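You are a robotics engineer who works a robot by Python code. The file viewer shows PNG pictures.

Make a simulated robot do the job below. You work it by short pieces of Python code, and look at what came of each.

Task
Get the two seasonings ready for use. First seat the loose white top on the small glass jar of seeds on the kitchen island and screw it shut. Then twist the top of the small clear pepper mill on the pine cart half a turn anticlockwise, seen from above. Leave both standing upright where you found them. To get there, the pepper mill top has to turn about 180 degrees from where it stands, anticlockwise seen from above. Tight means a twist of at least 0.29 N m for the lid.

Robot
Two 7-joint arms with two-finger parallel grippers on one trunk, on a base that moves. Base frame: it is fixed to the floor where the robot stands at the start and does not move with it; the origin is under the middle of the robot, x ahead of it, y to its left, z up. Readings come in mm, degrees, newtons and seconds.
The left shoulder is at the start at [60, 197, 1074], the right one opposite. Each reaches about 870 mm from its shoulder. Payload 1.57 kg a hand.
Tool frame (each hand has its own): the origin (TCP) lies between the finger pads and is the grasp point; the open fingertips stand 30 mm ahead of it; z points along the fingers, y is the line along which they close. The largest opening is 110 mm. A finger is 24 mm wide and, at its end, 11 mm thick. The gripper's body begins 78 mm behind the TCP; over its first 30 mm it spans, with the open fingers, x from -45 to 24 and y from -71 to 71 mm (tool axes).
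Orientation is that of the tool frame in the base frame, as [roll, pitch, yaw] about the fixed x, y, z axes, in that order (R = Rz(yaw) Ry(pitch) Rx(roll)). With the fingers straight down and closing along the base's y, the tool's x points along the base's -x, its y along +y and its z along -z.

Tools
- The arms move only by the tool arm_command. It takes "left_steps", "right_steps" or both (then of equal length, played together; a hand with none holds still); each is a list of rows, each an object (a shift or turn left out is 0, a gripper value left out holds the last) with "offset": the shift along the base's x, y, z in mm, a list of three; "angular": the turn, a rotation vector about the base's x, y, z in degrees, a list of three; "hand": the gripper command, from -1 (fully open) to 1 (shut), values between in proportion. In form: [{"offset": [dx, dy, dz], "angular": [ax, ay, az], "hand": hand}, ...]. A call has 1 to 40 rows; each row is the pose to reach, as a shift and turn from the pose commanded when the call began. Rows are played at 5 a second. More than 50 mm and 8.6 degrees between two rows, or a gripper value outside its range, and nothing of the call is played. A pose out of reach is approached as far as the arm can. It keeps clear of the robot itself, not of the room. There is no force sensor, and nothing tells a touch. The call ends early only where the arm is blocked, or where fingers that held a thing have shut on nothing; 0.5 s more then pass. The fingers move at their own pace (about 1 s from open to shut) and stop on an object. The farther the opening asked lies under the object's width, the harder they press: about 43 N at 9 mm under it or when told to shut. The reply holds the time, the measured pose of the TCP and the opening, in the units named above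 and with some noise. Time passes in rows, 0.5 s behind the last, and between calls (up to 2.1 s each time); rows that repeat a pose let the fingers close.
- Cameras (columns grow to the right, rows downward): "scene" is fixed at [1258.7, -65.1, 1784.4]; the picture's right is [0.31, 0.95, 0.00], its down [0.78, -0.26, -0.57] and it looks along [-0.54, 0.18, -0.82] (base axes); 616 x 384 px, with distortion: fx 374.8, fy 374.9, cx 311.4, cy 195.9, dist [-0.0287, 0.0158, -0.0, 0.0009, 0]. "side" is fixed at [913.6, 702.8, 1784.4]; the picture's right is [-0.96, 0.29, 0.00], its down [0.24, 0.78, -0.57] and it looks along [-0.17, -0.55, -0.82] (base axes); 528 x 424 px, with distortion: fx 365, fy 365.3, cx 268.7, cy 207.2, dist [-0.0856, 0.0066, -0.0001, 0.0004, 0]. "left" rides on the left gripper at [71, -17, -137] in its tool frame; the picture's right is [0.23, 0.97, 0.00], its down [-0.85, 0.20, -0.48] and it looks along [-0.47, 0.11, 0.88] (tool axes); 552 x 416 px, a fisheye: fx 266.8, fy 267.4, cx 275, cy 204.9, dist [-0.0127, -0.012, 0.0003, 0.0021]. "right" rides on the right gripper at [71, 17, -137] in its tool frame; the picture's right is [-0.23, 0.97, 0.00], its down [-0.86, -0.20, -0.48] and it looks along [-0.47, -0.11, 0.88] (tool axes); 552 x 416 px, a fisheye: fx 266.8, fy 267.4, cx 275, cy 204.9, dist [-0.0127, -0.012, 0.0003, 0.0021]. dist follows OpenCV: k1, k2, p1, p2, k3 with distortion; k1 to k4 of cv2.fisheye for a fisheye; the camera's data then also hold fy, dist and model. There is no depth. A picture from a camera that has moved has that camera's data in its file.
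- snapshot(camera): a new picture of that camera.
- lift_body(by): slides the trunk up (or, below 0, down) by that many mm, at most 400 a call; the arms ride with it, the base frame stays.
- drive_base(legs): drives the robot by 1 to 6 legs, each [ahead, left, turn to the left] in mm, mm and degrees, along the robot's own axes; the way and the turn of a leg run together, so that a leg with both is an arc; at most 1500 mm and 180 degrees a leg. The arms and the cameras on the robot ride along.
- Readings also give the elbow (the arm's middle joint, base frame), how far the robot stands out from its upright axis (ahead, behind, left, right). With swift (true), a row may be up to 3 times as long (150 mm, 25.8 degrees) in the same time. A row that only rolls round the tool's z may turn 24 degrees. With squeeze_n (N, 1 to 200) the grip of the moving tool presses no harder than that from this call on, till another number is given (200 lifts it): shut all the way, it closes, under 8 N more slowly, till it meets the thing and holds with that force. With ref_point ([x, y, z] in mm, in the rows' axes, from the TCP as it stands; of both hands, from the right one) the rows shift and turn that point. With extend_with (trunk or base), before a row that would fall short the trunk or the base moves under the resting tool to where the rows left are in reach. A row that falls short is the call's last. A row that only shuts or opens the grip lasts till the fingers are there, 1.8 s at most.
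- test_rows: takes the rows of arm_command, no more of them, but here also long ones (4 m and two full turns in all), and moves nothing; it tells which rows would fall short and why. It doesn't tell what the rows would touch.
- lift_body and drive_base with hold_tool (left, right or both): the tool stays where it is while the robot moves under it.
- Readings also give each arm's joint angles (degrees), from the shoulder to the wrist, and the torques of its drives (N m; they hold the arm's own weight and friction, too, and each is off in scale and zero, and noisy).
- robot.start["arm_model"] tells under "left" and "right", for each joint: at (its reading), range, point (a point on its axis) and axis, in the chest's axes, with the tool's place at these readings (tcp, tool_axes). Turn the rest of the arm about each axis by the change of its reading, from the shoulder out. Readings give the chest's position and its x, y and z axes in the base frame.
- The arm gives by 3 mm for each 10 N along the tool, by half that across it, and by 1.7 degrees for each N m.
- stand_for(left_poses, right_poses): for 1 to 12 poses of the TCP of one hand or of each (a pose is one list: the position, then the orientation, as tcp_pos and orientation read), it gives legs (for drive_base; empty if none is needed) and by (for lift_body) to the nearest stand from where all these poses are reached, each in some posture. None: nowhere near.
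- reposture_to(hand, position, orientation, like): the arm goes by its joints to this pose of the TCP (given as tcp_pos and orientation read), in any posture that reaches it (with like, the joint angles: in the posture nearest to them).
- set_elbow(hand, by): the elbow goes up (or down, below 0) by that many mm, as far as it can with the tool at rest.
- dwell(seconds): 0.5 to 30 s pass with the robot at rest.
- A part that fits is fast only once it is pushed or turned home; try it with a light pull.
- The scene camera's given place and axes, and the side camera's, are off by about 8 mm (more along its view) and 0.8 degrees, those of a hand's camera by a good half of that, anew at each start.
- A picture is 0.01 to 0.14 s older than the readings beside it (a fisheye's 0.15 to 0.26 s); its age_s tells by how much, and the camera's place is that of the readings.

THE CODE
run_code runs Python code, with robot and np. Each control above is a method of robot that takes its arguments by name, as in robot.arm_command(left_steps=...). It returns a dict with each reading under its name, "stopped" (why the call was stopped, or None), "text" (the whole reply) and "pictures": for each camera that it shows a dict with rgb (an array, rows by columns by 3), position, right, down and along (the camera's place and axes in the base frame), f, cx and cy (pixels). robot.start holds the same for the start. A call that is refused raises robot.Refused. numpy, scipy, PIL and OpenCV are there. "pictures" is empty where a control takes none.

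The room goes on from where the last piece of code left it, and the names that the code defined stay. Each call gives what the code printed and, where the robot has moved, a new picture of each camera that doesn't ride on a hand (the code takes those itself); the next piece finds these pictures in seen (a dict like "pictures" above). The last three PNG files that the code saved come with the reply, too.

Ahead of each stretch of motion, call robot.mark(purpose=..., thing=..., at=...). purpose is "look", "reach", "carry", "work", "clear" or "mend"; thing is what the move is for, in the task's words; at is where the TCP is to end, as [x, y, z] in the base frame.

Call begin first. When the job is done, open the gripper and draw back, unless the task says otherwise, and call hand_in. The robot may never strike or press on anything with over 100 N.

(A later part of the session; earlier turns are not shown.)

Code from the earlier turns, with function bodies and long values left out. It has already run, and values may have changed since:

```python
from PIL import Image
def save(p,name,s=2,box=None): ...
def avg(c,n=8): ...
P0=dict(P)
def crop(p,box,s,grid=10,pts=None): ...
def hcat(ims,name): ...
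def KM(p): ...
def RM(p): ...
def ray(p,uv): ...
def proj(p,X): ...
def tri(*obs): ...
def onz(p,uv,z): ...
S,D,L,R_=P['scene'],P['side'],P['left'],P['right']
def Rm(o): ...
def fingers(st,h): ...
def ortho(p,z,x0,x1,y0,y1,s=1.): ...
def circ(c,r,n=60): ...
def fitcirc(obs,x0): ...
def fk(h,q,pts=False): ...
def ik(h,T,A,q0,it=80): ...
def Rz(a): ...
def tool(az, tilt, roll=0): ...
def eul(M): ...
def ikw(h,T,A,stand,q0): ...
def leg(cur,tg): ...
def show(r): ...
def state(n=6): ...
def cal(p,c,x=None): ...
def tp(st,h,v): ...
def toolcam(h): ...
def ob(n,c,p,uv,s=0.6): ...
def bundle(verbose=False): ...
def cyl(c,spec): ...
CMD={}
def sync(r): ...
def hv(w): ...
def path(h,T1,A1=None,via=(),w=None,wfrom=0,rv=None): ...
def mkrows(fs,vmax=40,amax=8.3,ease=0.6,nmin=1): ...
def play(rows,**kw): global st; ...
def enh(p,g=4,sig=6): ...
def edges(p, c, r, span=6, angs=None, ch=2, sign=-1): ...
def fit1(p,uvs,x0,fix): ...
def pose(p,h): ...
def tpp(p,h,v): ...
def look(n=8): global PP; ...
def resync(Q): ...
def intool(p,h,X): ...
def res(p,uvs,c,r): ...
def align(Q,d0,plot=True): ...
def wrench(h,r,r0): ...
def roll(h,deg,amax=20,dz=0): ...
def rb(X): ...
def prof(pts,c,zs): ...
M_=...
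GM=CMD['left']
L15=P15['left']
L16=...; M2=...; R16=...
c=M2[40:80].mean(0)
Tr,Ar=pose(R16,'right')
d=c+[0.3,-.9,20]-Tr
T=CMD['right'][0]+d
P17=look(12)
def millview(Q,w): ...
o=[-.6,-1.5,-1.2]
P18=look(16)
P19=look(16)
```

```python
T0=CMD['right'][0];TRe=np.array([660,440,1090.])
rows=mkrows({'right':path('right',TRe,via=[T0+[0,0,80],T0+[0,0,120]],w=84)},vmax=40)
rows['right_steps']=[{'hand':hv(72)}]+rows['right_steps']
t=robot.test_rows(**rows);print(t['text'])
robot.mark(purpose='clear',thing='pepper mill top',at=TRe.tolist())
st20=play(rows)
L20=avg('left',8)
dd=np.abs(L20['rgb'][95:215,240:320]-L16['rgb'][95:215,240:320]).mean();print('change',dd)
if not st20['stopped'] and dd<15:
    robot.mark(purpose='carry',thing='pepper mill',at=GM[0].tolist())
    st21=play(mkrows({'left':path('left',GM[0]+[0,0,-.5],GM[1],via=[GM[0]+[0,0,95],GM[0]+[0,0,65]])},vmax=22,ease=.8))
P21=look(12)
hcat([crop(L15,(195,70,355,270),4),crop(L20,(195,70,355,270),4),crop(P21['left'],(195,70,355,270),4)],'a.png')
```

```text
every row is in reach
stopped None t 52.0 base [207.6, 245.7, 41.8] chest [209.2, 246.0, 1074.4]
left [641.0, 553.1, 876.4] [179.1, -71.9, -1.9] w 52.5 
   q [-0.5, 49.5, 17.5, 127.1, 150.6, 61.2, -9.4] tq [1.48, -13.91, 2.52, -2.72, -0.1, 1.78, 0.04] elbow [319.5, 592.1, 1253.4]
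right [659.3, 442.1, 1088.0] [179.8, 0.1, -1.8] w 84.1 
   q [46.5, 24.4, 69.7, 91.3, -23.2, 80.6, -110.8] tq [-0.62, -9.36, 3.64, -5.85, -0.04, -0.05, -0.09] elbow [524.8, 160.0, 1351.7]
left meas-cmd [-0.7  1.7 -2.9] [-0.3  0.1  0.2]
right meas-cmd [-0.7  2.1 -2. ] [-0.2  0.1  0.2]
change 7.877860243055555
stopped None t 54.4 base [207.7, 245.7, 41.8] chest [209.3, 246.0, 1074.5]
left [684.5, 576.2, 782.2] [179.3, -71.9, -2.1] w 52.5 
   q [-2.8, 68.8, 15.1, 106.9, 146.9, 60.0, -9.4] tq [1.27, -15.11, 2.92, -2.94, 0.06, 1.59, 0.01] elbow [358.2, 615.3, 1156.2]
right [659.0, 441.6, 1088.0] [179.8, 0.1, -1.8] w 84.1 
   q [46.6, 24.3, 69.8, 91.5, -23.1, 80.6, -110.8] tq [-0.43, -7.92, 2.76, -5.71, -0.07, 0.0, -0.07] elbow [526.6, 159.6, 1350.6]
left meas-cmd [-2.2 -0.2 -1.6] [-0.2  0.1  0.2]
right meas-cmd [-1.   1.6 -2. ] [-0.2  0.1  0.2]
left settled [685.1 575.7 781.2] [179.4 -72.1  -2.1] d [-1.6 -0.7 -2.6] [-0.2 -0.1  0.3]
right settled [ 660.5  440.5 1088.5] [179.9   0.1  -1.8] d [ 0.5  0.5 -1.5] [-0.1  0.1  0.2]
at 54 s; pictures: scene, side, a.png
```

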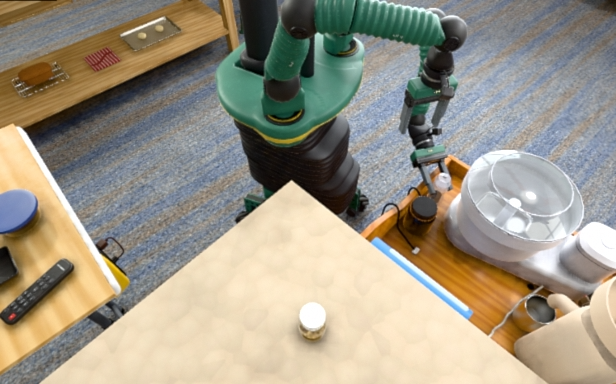

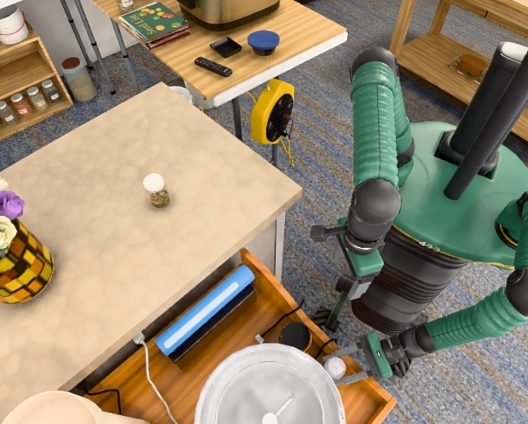

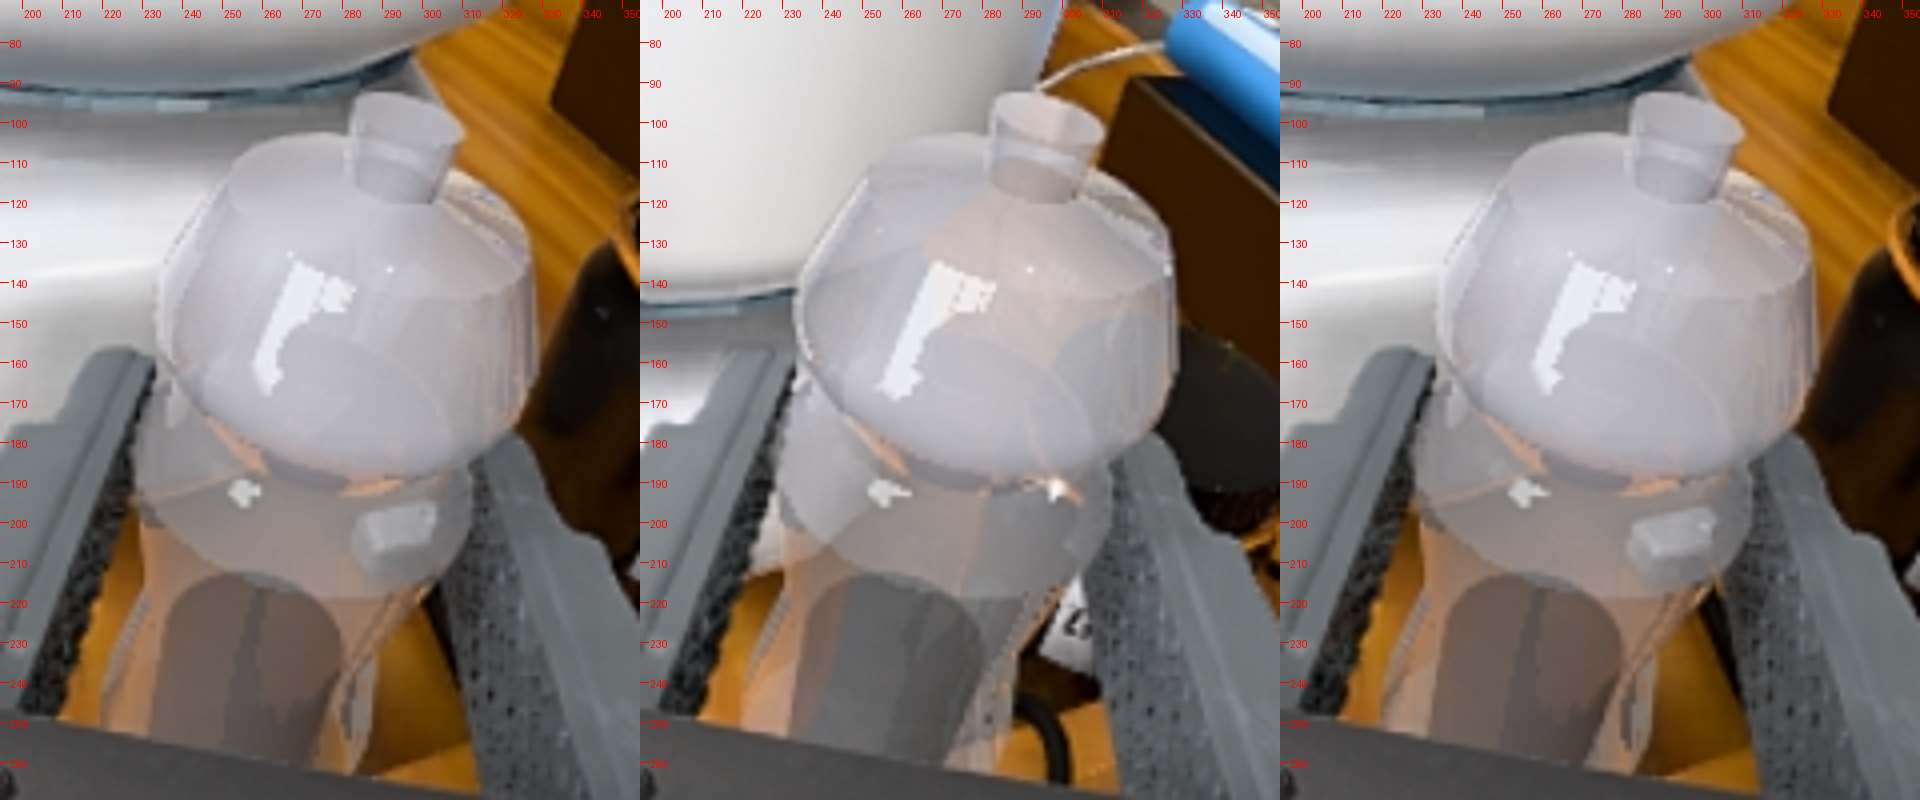

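```python
o=np.array([.5,.3,-1.5]);T0,A0=CMD['left'];Te=T0+np.array([-130,7,85])
back=mkrows({'left':path('left',Te,via=[T0-80*tool(-3,22)[:,2]],w=110,wfrom=.55)},vmax=32)['left_steps']
rows={'left_steps':[{'offset':o.tolist()},{'offset':o.tolist(),'hand':hv(76)}]+back}
t=robot.test_rows(**rows);print(t['text'])
if 'every row' in t['text']:
    robot.mark(purpose='carry',thing='pepper mill',at=(T0+o).tolist())
    play({'left_steps':rows['left_steps'][:1]})
    robot.mark(purpose='clear',thing='pepper mill',at=(Te+o).tolist())
    st22=play({'left_steps':[{'hand':hv(76)}]+back},squeeze_n=200)
P22=look(12)
cL=cal(P22['left'],'left')
hcat([crop(P22['left'],(180,70,380,270),4,20,pts=proj(cL,M_)),crop(S,(395,145,485,245),6),crop(P22['scene'],(395,145,485,245),6)],'a.png')
hcat([Image.fromarray(np.clip(np.abs(P22[c]['rgb']-P0[c]['rgb'])*3,0,255).astype(np.uint8)).resize((int(P0[c]['rgb'].shape[1]*1.5),int(P0[c]['rgb'].shape[0]*1.5))) for c in ['scene','side']],'b.png')
```

```text
every row is in reach
stopped None t 54.9 base [207.7, 245.7, 41.8] chest [210.1, 243.6, 1073.3]
left [684.4, 576.1, 782.1] [179.4, -71.9, -2.1] w 52.5 
   q [-2.8, 69.0, 15.1, 106.7, 146.8, 59.9, -9.3] tq [2.24, -13.36, 1.74, -2.4, 0.1, 0.93, 0.09] elbow [361.1, 615.5, 1157.2]
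right [659.2, 441.7, 1088.5] [179.8, 0.1, -1.8] w 84.1 
   q [46.6, 24.3, 69.8, 91.5, -23.1, 80.6, -110.8] tq [-0.87, -8.22, 3.23, -6.04, -0.13, 0.04, -0.02] elbow [526.6, 159.6, 1350.6]
left meas-cmd [-2.8 -0.6 -0.2] [-0.2  0.1  0.3]
right meas-cmd [-0.8  1.7 -1.5] [-0.2  0.1  0.2]
stopped None t 57.4 base [207.7, 245.7, 41.8] chest [210.1, 244.1, 1073.2]
left [555.2, 583.4, 864.3] [179.6, -71.7, -2.1] w 110.1 
   q [8.5, 49.3, 11.4, 137.3, 138.5, 70.2, -10.9] tq [1.61, -12.21, 1.78, -1.16, -0.02, 1.47, 0.04] elbow [289.1, 624.7, 1253.3]
right [659.7, 441.4, 1088.5] [179.8, 0.1, -1.8] w 84.1 
   q [46.5, 24.4, 69.7, 91.3, -23.2, 80.7, -110.8] tq [-0.24, -8.51, 3.47, -5.61, -0.11, -0.07, -0.09] elbow [525.9, 158.0, 1354.2]
left meas-cmd [-2.  -0.3 -3. ] [-0.1  0.3  0.5]
right meas-cmd [-0.3  1.4 -1.5] [-0.2  0.1  0.2]
left settled [555.2 583.7 863.7] [179.2 -71.7  -1.7] d [-2.  -0.  -3.6] [-0.2  0.3  0.5]
right settled [ 660.3  440.8 1088.8] [179.9   0.1  -1.8] d [ 0.3  0.8 -1.2] [-0.1  0.1  0.2]
at 57 s; pictures: scene, side, a.png, b.png
```

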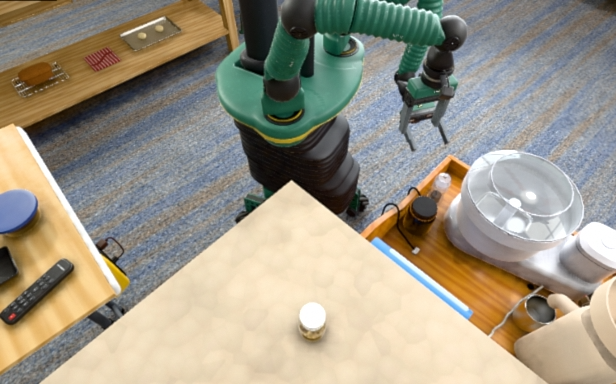

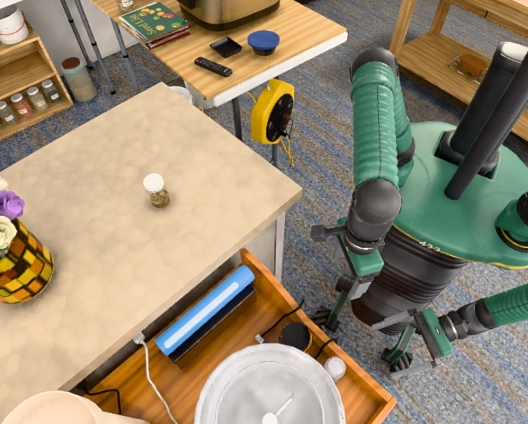

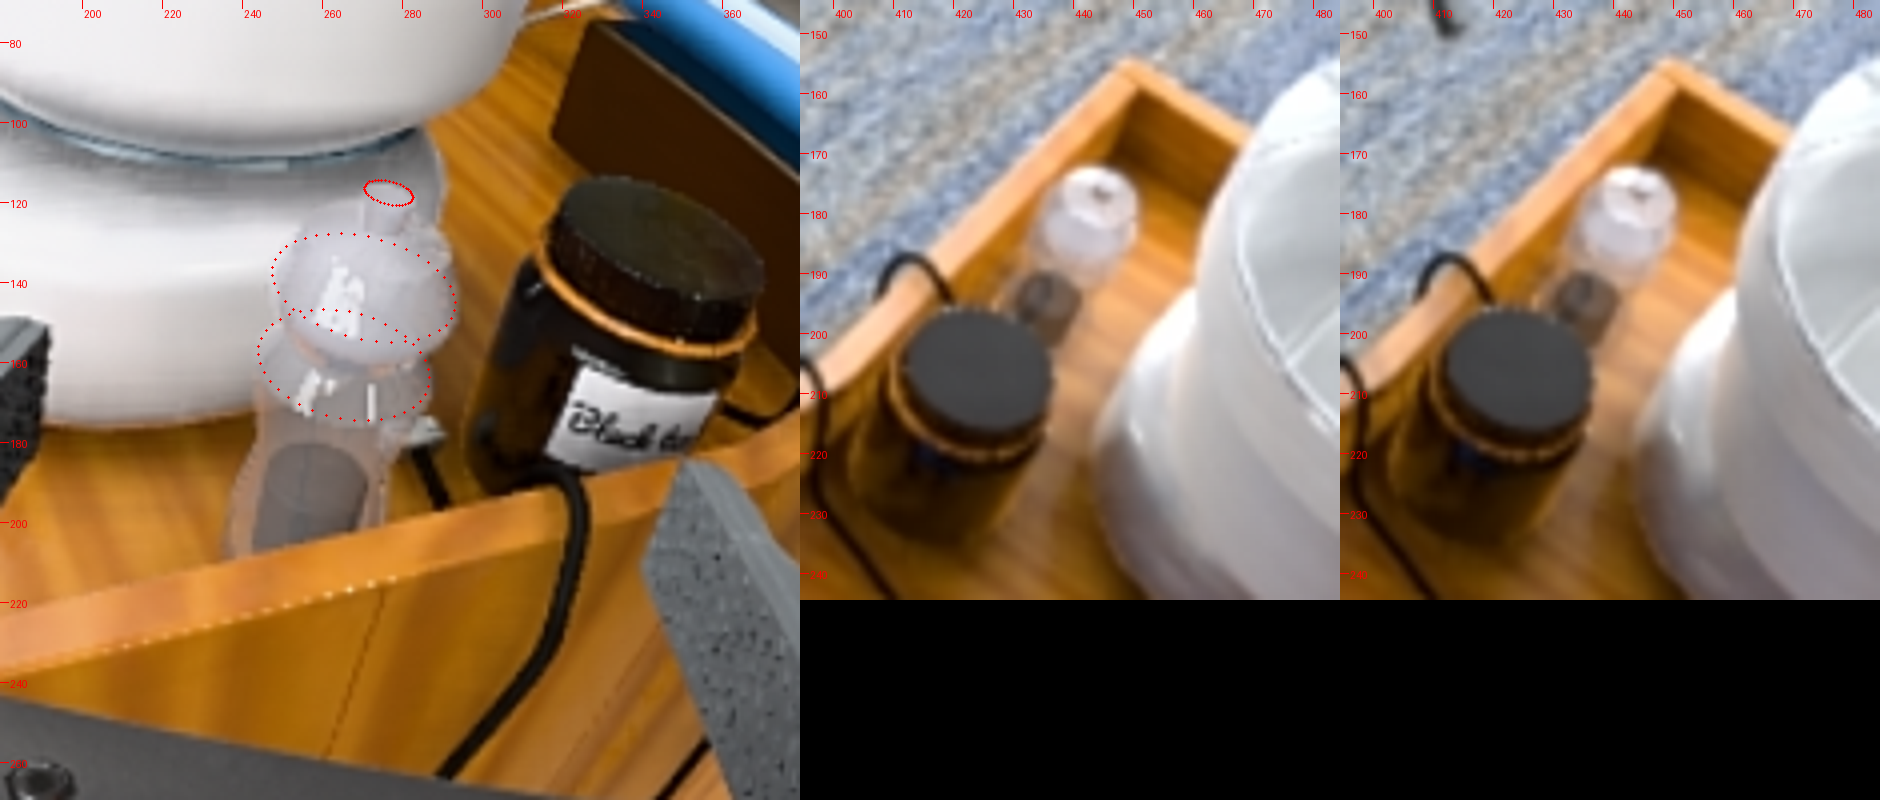

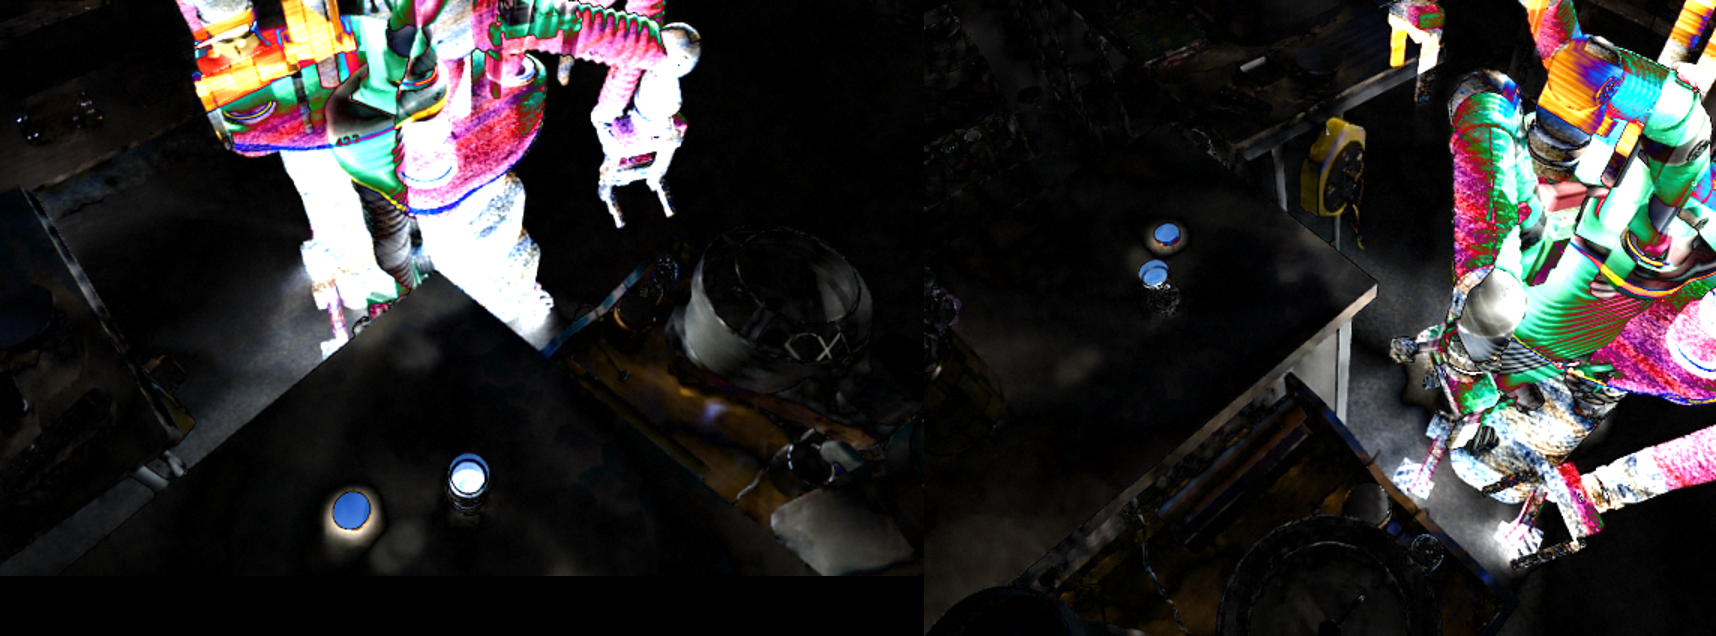

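Request:
hand_in()

```text
Handed in.
```

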